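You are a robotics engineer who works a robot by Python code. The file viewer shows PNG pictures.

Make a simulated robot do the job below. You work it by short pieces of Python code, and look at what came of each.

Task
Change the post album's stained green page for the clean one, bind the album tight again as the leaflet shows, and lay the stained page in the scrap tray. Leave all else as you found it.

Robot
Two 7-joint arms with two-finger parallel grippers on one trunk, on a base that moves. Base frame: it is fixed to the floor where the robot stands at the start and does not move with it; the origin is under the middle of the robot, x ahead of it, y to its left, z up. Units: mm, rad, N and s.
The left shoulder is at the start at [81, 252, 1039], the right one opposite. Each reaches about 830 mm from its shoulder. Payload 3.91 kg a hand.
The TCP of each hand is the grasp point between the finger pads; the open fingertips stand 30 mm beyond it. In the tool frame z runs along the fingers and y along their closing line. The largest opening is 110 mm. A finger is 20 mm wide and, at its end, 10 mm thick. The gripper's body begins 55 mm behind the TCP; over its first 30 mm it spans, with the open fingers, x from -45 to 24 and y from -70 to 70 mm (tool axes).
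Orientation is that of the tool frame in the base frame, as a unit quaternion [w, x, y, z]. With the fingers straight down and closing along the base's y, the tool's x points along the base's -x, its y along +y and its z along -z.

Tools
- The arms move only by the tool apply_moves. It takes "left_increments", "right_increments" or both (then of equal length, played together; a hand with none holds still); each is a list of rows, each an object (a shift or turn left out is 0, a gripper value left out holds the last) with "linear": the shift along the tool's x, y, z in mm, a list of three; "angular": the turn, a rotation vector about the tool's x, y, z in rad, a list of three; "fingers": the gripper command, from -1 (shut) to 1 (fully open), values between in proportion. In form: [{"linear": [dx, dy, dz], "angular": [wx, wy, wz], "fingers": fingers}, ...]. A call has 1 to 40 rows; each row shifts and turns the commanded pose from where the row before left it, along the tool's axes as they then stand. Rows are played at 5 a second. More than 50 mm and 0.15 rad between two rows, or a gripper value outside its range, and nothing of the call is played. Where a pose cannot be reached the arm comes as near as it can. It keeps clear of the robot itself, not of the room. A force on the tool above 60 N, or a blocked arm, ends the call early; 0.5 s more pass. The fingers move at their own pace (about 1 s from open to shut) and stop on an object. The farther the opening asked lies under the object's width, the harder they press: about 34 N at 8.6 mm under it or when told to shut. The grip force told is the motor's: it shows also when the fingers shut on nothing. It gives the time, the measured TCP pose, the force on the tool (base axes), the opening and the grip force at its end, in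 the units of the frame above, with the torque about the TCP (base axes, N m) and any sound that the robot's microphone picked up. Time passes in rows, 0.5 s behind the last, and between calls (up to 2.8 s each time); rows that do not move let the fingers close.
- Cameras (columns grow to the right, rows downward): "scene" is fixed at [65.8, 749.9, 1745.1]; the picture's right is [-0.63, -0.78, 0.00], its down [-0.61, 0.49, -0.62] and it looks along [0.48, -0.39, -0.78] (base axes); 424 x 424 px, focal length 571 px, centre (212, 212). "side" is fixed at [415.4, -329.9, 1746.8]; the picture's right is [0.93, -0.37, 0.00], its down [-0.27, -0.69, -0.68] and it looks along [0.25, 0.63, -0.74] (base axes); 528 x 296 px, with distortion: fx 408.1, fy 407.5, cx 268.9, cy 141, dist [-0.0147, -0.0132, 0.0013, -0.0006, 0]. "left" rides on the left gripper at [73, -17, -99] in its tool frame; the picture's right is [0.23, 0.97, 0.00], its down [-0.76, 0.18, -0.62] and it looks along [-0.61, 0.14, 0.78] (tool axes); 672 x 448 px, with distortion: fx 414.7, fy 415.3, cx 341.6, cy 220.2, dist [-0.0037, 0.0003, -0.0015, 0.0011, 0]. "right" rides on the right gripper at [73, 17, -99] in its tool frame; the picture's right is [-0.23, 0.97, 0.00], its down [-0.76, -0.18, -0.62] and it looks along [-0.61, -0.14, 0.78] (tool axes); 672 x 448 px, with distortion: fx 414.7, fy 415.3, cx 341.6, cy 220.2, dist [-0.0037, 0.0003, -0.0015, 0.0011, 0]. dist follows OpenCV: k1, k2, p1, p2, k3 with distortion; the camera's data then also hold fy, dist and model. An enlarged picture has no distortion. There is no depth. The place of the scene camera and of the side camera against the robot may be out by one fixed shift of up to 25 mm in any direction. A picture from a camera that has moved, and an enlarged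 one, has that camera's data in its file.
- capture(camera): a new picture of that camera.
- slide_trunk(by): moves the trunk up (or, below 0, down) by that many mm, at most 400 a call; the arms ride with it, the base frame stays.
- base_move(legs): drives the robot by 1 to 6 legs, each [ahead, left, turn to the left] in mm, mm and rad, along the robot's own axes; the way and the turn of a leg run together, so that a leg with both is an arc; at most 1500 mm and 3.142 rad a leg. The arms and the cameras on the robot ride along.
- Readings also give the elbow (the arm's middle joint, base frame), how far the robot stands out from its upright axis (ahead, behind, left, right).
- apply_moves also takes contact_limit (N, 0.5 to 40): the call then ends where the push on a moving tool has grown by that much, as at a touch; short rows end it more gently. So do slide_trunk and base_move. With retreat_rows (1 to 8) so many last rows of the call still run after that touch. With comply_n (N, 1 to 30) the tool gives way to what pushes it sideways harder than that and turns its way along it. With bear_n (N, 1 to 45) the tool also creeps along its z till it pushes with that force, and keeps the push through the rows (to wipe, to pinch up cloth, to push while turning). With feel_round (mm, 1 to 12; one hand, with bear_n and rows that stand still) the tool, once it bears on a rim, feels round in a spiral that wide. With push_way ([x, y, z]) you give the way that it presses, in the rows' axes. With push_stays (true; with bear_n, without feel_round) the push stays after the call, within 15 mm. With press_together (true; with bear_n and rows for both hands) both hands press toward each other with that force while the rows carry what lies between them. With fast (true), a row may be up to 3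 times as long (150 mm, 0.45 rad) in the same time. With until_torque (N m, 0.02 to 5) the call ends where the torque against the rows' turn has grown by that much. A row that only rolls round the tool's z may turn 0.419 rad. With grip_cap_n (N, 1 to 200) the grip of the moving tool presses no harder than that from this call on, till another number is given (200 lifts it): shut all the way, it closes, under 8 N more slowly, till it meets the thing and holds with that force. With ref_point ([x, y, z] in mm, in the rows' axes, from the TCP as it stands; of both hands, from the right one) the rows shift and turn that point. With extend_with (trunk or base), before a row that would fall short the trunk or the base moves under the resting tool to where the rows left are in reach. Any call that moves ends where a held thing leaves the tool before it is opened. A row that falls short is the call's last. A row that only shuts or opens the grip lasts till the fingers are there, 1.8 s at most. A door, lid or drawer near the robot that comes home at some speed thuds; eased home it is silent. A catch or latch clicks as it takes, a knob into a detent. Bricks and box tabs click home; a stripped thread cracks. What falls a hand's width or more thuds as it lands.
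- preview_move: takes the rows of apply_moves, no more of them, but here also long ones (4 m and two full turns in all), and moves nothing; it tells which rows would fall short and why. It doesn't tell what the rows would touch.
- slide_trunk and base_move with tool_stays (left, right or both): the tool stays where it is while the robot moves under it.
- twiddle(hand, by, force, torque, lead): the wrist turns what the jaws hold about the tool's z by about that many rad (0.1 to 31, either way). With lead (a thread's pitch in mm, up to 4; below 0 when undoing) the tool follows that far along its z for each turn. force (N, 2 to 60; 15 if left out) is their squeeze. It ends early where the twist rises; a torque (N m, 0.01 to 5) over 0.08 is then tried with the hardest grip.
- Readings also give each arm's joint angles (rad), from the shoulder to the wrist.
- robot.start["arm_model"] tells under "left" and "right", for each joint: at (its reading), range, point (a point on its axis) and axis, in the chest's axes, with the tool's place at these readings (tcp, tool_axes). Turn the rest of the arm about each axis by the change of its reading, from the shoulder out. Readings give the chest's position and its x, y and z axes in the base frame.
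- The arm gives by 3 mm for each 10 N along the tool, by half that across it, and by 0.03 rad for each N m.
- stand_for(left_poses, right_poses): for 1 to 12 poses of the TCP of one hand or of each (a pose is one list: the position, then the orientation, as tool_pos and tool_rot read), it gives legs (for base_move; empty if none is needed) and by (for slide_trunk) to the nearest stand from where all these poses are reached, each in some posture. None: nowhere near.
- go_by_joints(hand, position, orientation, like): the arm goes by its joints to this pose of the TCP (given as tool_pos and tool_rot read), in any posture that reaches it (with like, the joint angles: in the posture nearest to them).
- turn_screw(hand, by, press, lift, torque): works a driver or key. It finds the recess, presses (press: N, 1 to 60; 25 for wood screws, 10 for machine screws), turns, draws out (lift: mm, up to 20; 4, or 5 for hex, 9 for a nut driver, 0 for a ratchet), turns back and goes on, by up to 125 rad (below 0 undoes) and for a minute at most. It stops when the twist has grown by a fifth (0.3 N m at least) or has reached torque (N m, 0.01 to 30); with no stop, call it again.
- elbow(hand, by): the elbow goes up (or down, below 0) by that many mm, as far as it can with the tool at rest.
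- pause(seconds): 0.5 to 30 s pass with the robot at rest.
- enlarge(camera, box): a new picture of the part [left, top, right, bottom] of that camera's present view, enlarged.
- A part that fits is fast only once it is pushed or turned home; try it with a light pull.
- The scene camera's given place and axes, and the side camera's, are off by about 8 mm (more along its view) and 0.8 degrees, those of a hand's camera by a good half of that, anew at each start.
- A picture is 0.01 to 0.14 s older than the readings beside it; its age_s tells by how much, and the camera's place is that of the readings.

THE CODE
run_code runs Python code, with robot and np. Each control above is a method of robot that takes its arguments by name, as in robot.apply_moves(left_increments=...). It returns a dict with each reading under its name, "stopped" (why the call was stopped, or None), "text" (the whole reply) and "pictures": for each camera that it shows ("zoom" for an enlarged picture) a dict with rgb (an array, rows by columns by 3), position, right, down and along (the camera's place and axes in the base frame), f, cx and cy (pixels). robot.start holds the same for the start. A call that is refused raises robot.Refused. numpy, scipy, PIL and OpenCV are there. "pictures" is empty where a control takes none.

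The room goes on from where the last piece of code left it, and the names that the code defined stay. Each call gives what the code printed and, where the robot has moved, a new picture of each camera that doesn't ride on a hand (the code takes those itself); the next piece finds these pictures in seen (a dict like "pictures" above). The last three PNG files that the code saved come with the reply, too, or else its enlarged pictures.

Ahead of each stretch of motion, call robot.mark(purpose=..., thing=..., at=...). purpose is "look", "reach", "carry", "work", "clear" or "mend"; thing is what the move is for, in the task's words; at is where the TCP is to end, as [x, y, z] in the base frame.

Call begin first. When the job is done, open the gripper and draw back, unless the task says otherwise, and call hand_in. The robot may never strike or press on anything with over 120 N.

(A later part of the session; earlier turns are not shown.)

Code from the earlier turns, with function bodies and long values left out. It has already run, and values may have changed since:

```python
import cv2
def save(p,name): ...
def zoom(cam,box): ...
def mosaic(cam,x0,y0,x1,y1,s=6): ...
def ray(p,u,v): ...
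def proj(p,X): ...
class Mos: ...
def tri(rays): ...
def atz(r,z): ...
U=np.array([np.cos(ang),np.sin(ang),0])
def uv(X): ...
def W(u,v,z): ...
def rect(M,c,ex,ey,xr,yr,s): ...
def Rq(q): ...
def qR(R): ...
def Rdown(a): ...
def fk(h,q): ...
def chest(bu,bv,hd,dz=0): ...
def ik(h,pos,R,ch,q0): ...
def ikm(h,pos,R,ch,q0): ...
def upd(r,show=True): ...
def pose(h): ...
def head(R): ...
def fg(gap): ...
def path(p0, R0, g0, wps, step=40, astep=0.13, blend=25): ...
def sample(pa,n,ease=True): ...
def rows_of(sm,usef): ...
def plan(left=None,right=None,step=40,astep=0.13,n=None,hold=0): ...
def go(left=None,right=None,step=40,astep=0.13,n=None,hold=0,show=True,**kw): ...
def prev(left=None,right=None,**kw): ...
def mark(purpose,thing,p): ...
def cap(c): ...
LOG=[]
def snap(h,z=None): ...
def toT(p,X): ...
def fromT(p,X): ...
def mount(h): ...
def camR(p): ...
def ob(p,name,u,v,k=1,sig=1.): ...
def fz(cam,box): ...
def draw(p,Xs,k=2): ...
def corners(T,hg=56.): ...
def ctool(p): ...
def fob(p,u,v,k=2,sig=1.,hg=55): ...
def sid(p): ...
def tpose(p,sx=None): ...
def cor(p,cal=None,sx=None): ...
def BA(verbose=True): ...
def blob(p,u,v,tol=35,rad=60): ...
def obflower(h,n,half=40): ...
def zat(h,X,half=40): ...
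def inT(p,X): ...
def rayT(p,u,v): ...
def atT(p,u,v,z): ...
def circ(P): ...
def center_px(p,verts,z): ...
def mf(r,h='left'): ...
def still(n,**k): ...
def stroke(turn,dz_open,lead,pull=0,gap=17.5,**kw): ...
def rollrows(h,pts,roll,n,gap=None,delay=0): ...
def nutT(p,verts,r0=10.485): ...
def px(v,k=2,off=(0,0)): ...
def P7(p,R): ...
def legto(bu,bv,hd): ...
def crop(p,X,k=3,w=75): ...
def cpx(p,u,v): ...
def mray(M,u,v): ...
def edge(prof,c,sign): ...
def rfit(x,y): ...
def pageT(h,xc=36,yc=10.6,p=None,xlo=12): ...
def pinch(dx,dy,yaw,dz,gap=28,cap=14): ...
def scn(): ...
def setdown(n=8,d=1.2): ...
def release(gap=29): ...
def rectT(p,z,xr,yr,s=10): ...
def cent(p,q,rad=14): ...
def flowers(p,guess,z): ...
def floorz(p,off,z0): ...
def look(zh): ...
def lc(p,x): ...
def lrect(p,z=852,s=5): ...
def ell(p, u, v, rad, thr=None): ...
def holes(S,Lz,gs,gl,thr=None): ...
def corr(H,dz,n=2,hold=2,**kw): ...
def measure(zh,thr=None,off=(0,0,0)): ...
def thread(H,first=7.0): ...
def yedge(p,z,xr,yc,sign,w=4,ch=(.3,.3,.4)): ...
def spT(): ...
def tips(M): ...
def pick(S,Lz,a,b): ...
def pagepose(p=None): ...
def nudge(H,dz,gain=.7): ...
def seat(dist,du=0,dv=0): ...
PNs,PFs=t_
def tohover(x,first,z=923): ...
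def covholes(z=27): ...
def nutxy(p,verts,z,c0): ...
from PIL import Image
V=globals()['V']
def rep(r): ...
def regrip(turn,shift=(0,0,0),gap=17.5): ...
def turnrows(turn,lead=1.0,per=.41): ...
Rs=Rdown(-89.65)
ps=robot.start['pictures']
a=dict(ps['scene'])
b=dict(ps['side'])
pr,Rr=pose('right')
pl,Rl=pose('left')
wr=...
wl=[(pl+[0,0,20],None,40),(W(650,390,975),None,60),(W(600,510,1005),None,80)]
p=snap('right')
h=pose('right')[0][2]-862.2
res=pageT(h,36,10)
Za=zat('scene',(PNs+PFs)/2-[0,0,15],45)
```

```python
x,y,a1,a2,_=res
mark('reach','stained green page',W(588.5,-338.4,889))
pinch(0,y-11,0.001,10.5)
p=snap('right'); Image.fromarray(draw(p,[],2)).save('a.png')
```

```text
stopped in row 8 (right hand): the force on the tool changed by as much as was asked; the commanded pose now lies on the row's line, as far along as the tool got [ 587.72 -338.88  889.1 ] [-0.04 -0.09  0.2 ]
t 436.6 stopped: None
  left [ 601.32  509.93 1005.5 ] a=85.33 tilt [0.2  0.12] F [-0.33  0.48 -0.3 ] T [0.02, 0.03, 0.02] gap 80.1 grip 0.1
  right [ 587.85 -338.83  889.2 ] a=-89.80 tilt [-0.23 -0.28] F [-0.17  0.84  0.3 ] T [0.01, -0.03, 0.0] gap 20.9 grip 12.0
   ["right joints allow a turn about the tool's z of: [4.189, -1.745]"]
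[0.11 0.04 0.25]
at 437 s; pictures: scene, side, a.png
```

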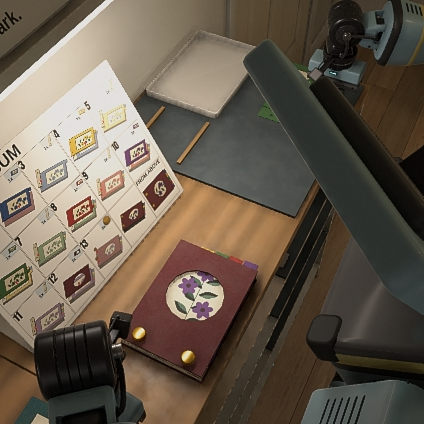

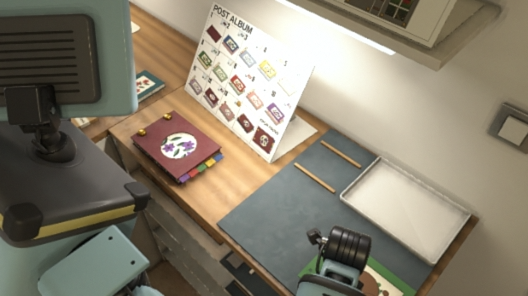

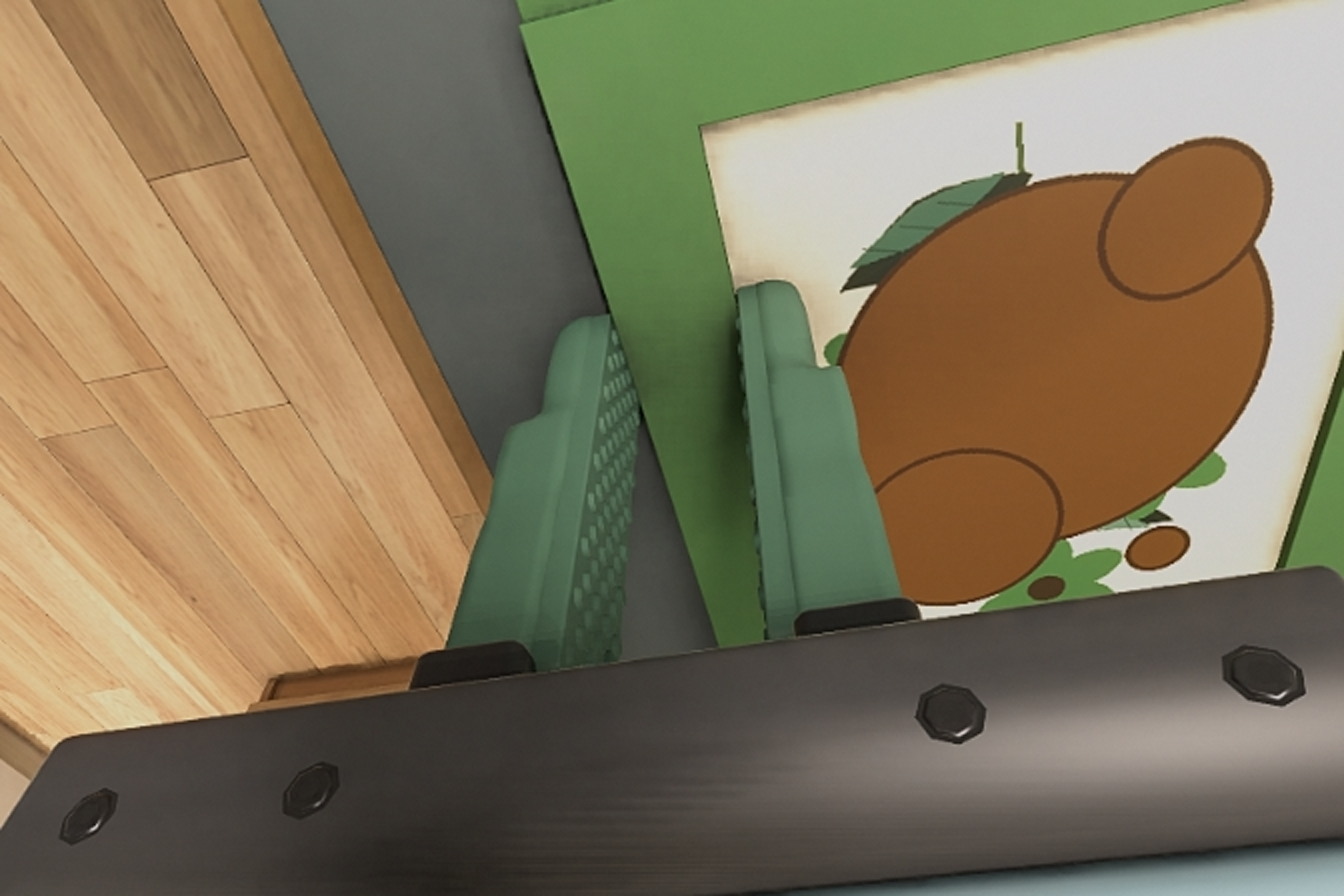

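```python
pr,Rr=pose('right'); Rt=Rdown(-89.9)
mark('carry','stained green page',W(831,-299,891))
r=go(right=[(pr+[0,0,22],Rs,None),(W(625,-333,932),Rs,None),(W(800,-303,932),Rt,None),(W(829,-299,920),Rt,None)],step=20,hold=1)
p=snap('right'); Image.fromarray(draw(p,[W(800,v,877.5) for v in range(-450,-190,20)]+[W(u,-191,877.5) for u in range(800,990,20)],2)).save('a.png')
a=fz('side',[300,130,500,296]); Image.fromarray(draw(a,[],2)).save('b.png')
a=zat('scene',W(891,-320,880),65); Image.fromarray(draw(a,[],2)).save('c.png')
```

```text
t 440.4 stopped: None
  left [ 601.32  509.93 1005.5 ] a=85.33 tilt [0.2  0.12] F [-0.25 -0.55  0.8 ] T [0.01, -0.02, -0.01] gap 80.1 grip 0.0
  right [ 831.03 -298.64  920.  ] a=-89.39 tilt [-0.06  0.1 ] F [1.03 0.09 0.  ] T [-0.02, 0.04, 0.01] gap 20.9 grip 12.4
   ["right joints allow a turn about the tool's z of: [4.363, -1.571]"]
at 440 s; pictures: scene, side, a.png, b.png, c.png
```

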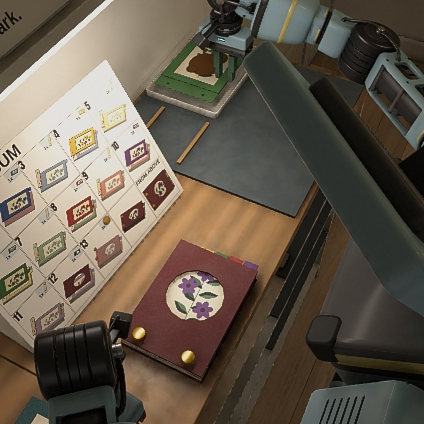

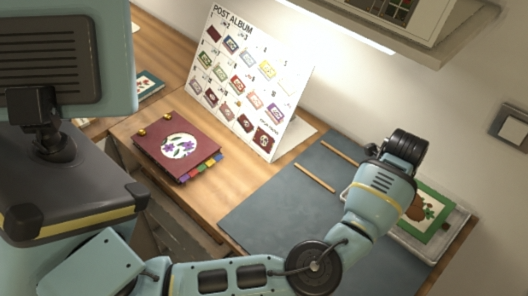

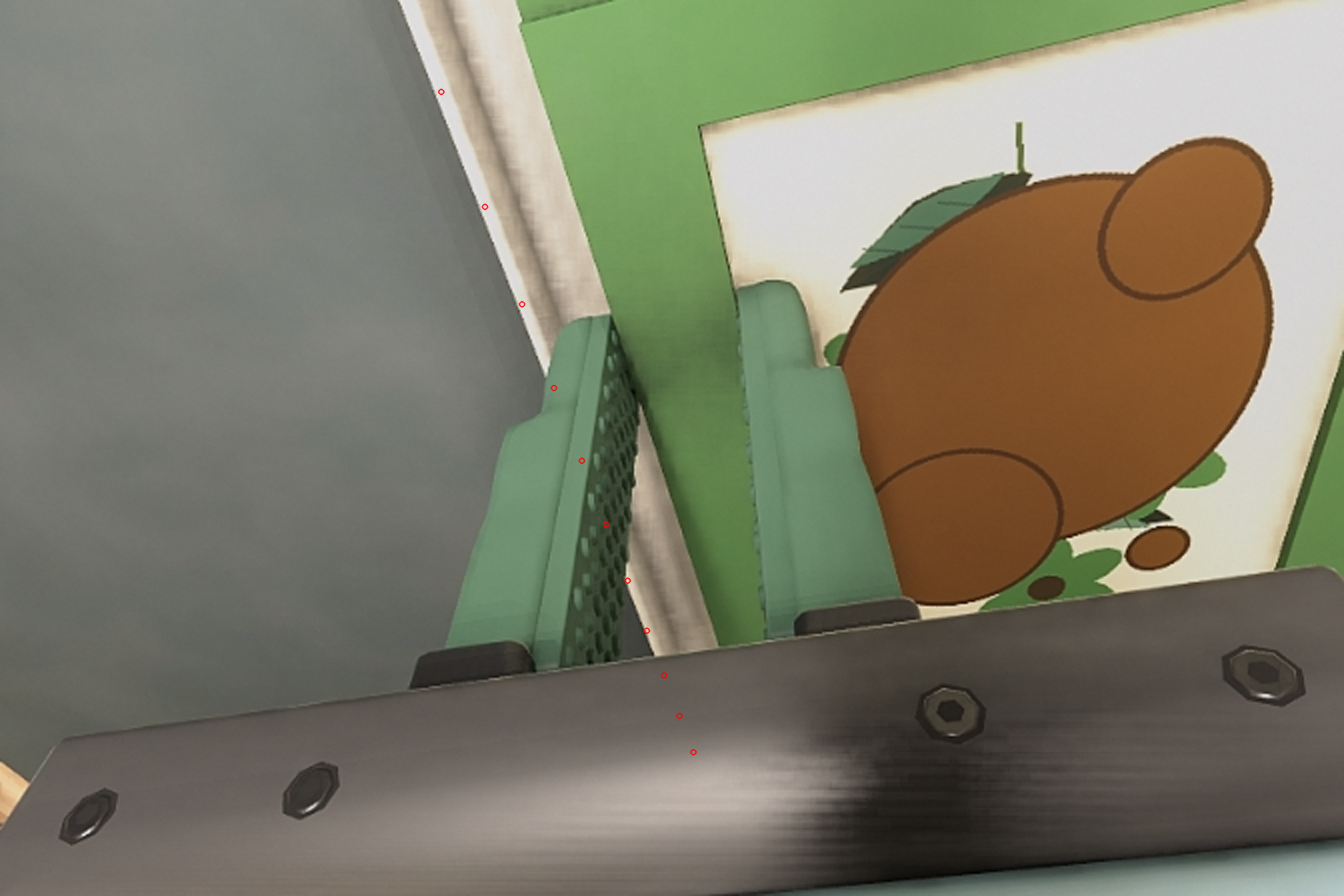

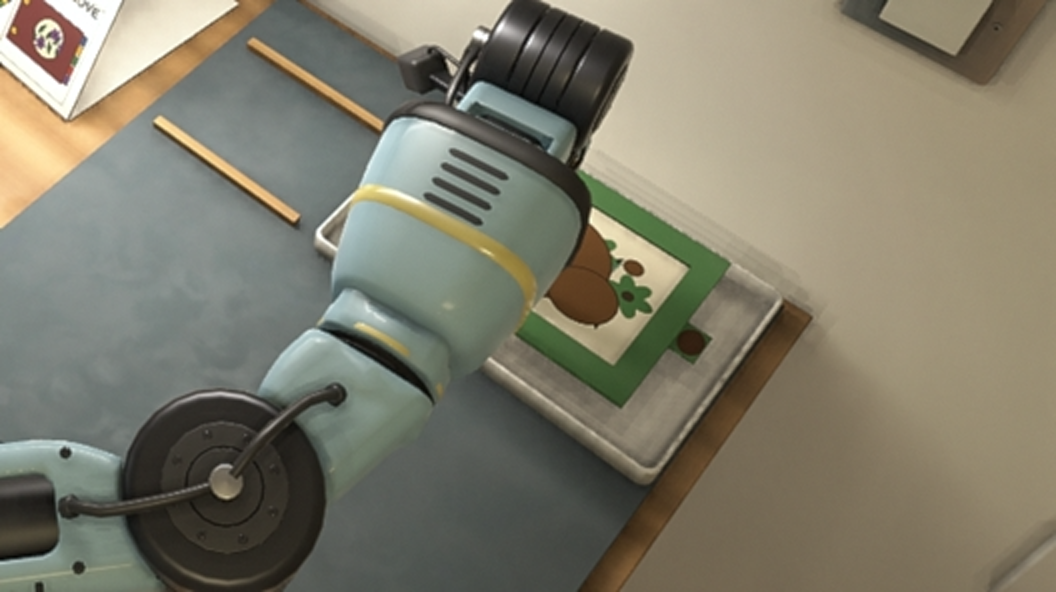

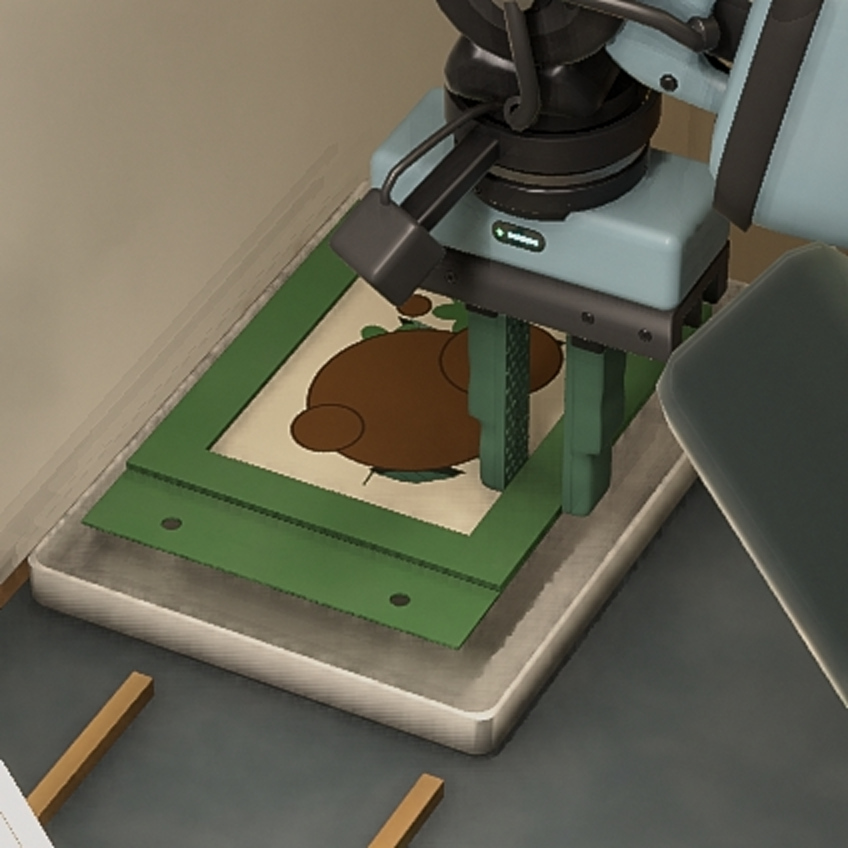

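```python
def onz(p,u,v,z):
    o,d=ray(cor(p),u,v); return uv(o+d*(z-o[2])/d[2])
sc_=a
for n,(u,v),z in [('pg near',(456,649),890),('pg far',(82,522),890),('rim near',(492,716),877.5),('rim far',(28,558),877.5)]:
    print(n,onz(sc_,*px([(u,v)])[0],z))
sd_=fz('side',[300,130,500,296])
for n,(u,v),z in [('pg near',(622,407),892),('pg far',(730,263),892),('tab',(697,365),891),('tab',(711,341),891),('rim near',(650,478),877.5),('rim far',(785,298),877.5)]:
    print(n,onz(sd_,*px([(u,v)])[0],z))
```

```text
pg near [ 819.42 -206.34  890.  ]
pg far [ 966.4  -205.69  890.  ]
rim near [ 799.64 -194.53  877.5 ]
rim far [ 982.04 -192.92  877.5 ]
pg near [ 819.98 -417.71  892.  ]
pg far [ 968.78 -415.4   892.  ]
tab [ 881.38 -437.2   891.  ]
tab [ 904.13 -435.2   891.  ]
rim near [ 798.33 -453.89  877.5 ]
rim far [ 980.84 -454.66  877.5 ]
at 440 s; pictures: 755_zoom.png
```

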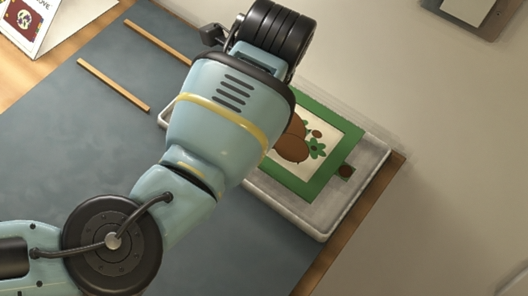

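```python
pr,Rr=pose('right')
mark('carry','stained green page',W(833,-301,891))
t1=pr+2*U-2*V
d=Rr.T@(2*U-2*V)
rows=[{'linear':[d[0],d[1],5]},{'linear':[0,0,5]},{'linear':[0,0,5]},{'linear':[0,0,5]},{'linear':[0,0,4]}]+[{'linear':[0,0,1.2]}]*9
r=upd(robot.apply_moves(right_increments=rows,contact_limit=2.5))
a=zat('scene',W(891,-320,880),65); Image.fromarray(draw(a,[],2)).save('c.png')
p=snap('right'); Image.fromarray(draw(p,[],2)).save('a.png')
```

```text
t 442.9 stopped: stopped in row 10 (right hand): the force on the tool changed by as much as was asked; the commanded pose now lies on the row's line, as far along as the tool got
  left [ 601.23  509.97 1005.5 ] a=85.33 tilt [0.2  0.12] F [ 0.23 -0.21 -0.1 ] T [0.01, 0.02, -0.01] gap 80.1 grip 0.0
  right [ 831.49 -301.26  894.  ] a=-89.30 tilt [-0.1  -0.06] F [ 0.1  -0.26  0.3 ] T [-0.11, -0.03, -0.01] gap 20.9 grip 12.6
   ["right joints allow a turn about the tool's z of: [4.363, -1.571]", "stopped in row 10 (right hand): the force on the tool changed by as much as was asked; the commanded pose now lies on the row's line, as far along as the tool got"]
at 443 s; pictures: scene, side, c.png, a.png
```

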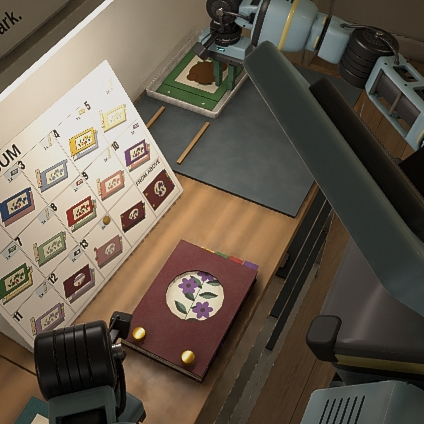

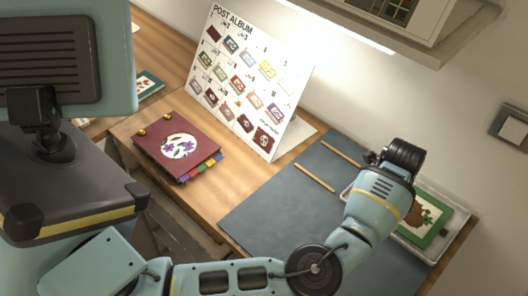

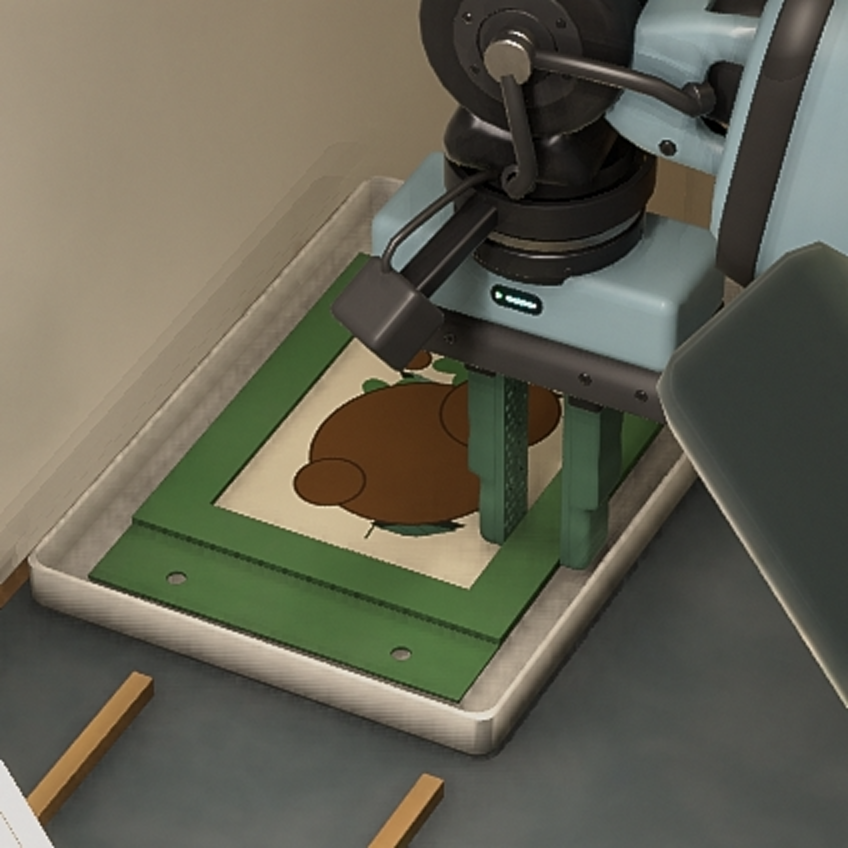

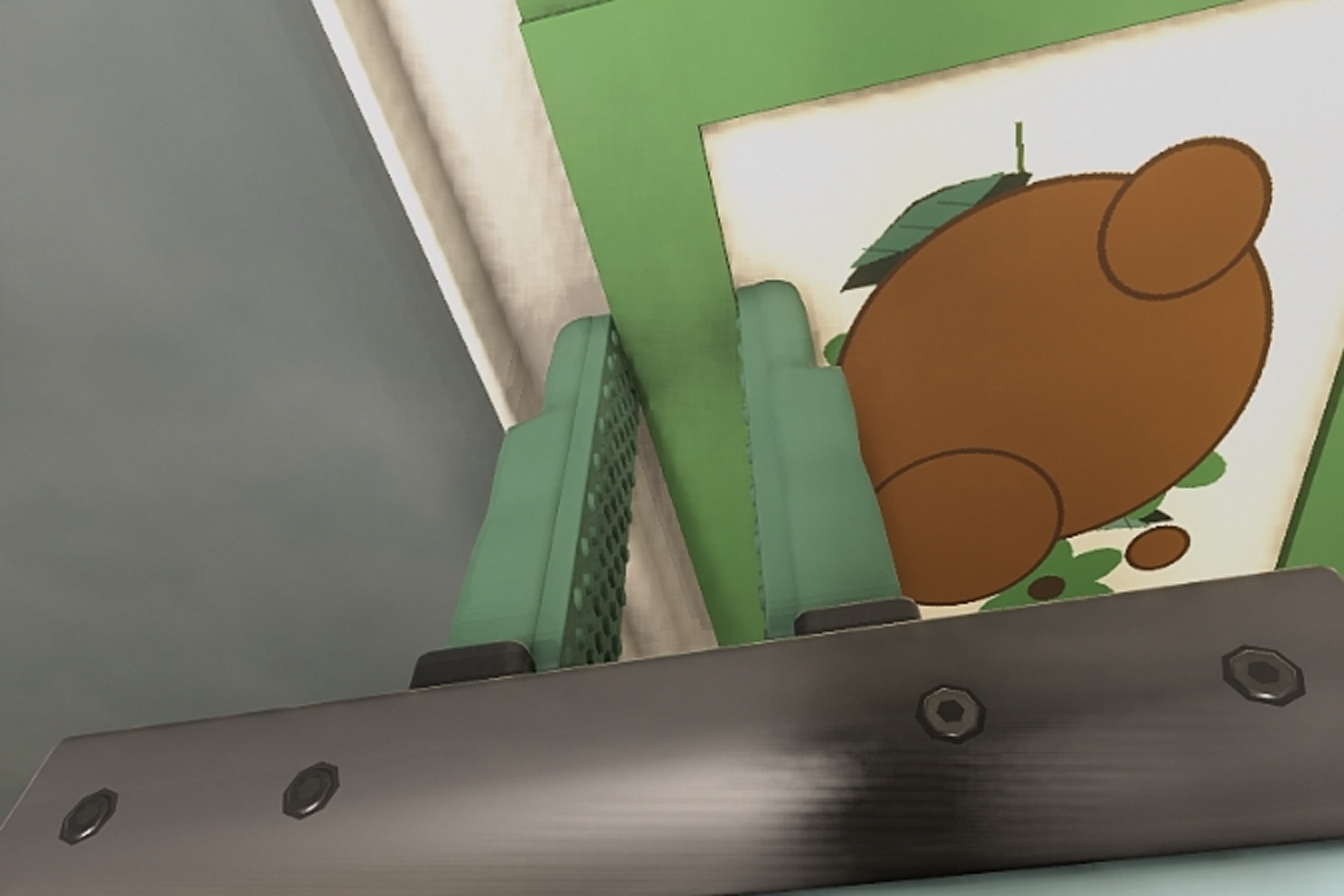

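```python
mark('clear','stained green page',W(640,-300,1010))
r=release(26)
pr,Rr=pose('right')
r=go(right=[(pr+[0,0,25],None,30),(W(780,-300,975),None,50),(W(640,-300,1010),None,80)],step=30,hold=2)
a=zat('scene',W(891,-320,870),65); Image.fromarray(draw(a,[],2)).save('a.png')
a=zat('side',W(622,255,875),42); Image.fromarray(draw(a,[],2)).save('b.png')
a=zat('scene',W(622,255,875),85); Image.fromarray(draw(a,[],2)).save('c.png')
```

```text
t 446.9 stopped: None
  left [ 601.36  510.02 1005.5 ] a=85.33 tilt [0.2  0.12] F [0.04 0.09 0.4 ] T [-0.02, 0.02, 0.0] gap 80.1 grip 0.0
  right [ 638.94 -301.   1010.8 ] a=-89.90 tilt [0.1  0.06] F [-0.22 -0.01  0.1 ] T [-0.04, 0.0, -0.01] gap 79.9 grip 0.1
   ["right joints allow a turn about the tool's z of: [4.014, -1.92]"]
at 447 s; pictures: scene, side, a.png, b.png, c.png
```

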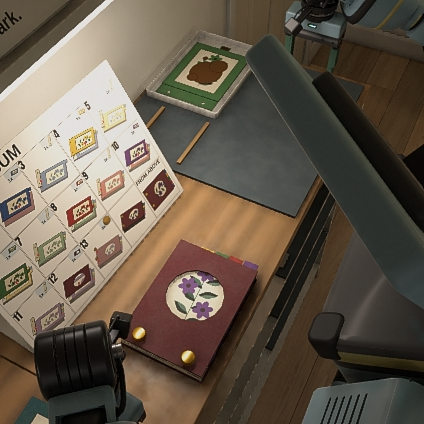

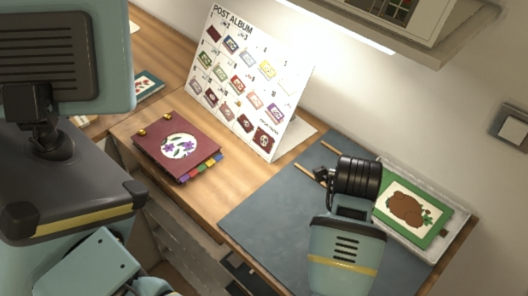

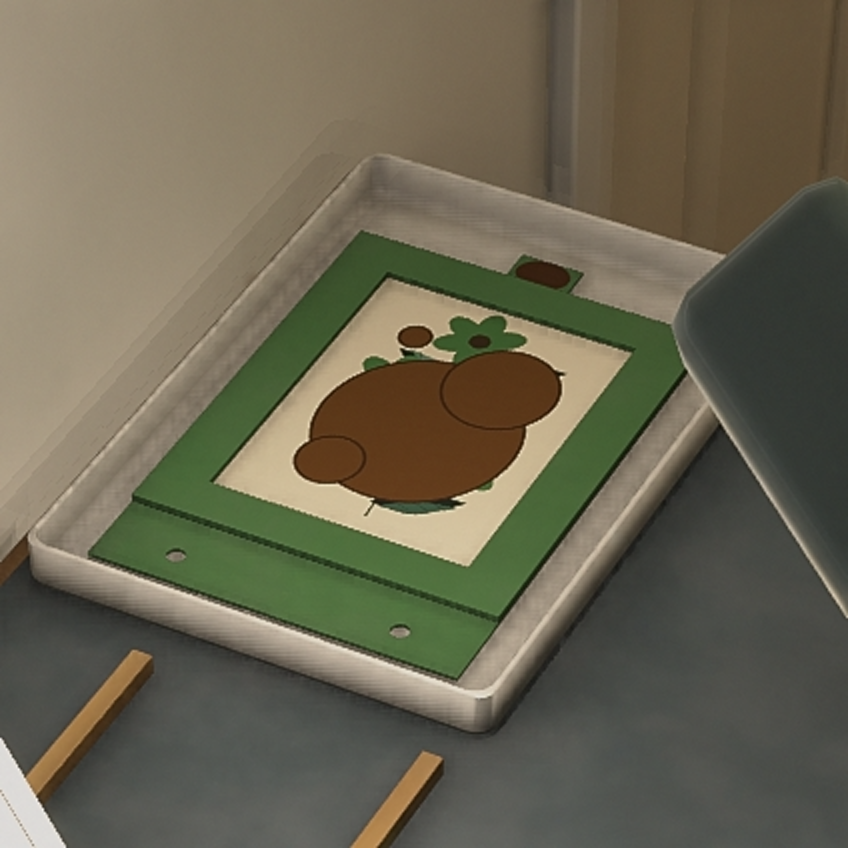

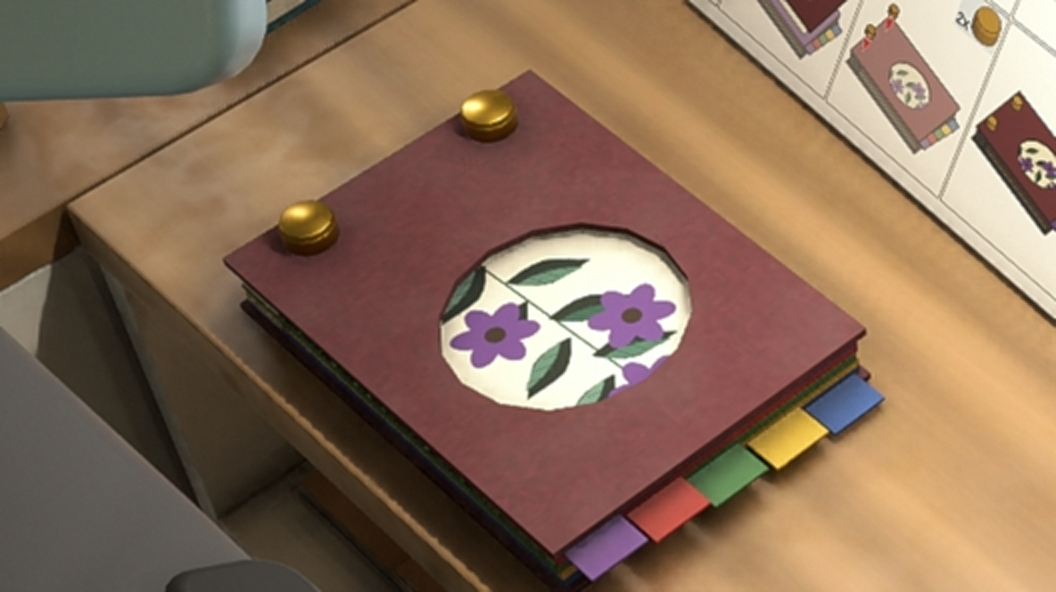

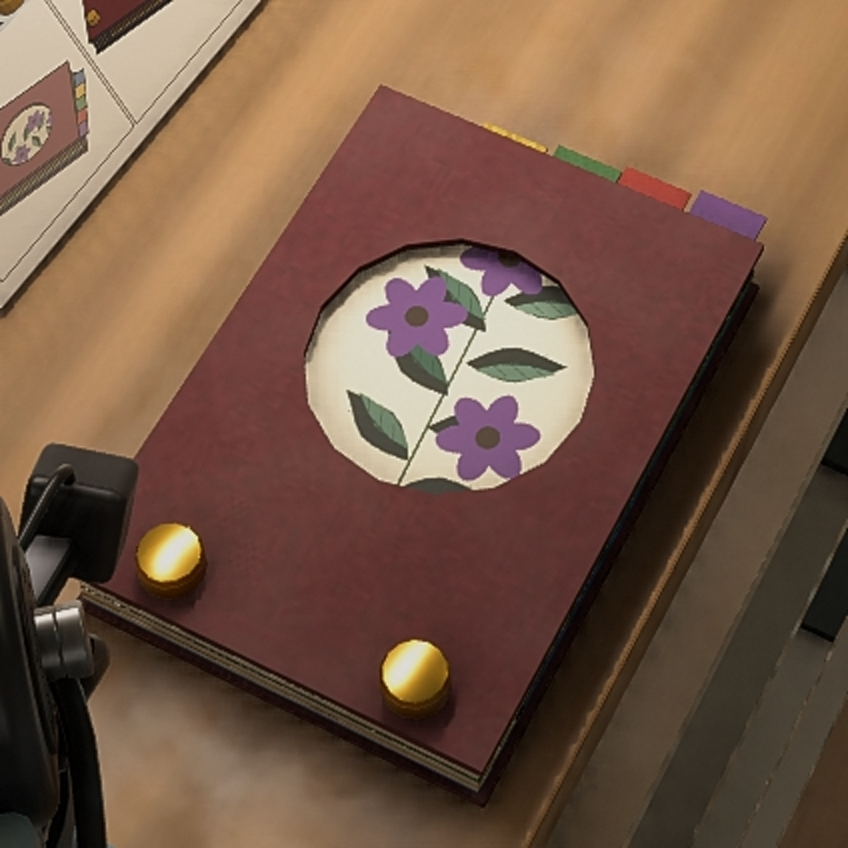

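```python
a=fz('side',[180,0,330,165]); Image.fromarray(draw(a,[],2)).save('a.png')
s0=robot.start['pictures']['scene']['rgb']; s1=seen['scene']['rgb']
Image.fromarray(cv2.resize(np.hstack([s0,s1]),None,fx=1.7,fy=1.7,interpolation=cv2.INTER_CUBIC)).save('b.png')
a=fz('side',[225,112,290,165]); Image.fromarray(draw(a,[],2)).save('c.png')
```

```text
at 447 s; pictures: a.png, b.png, c.png
```

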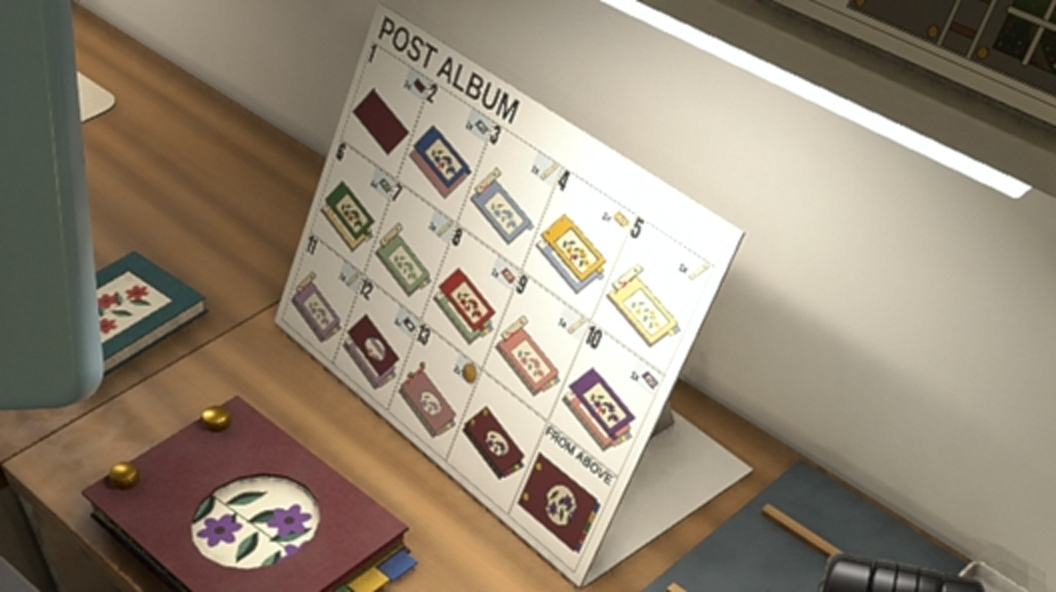

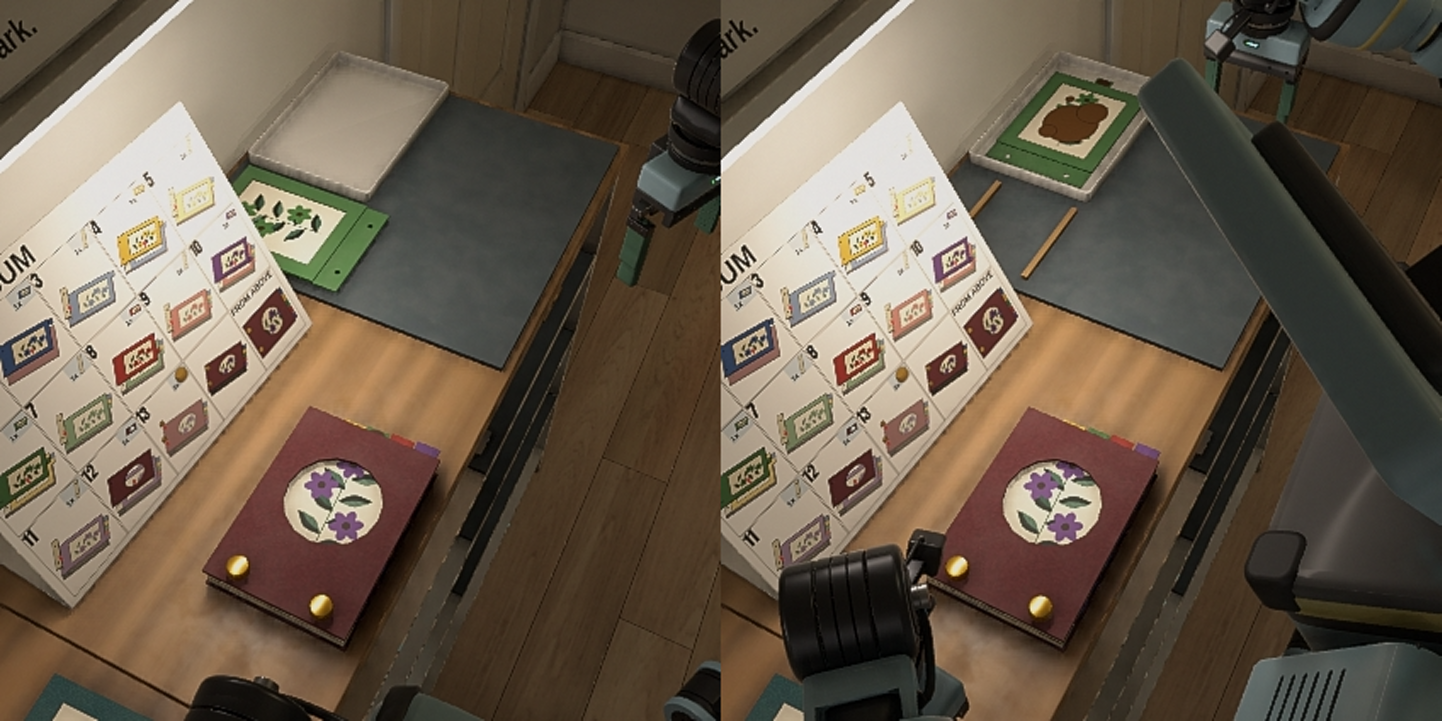

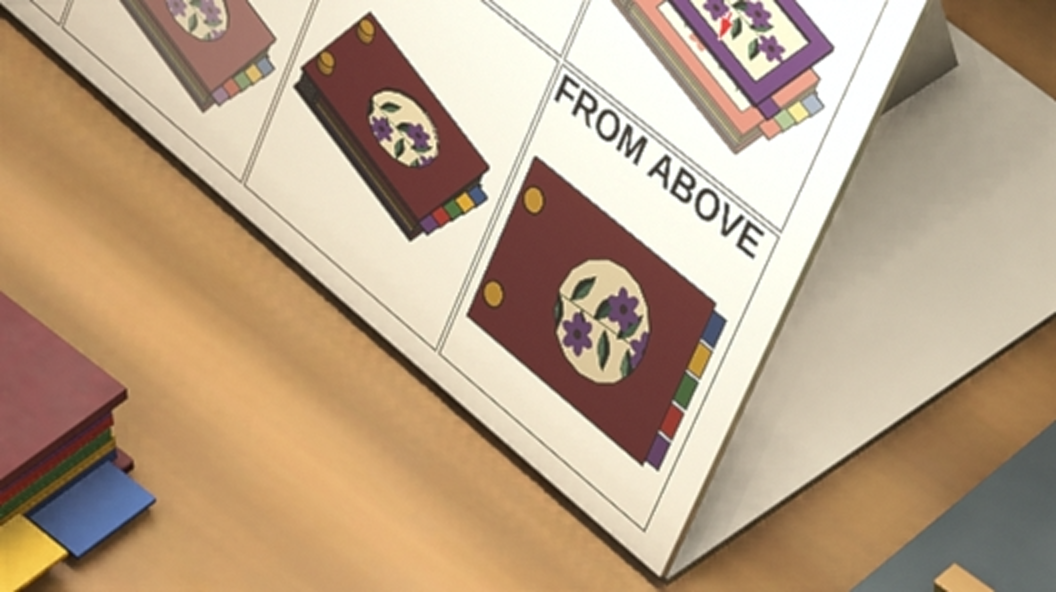

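Request:
hand_in()

```text
Handed in.
```

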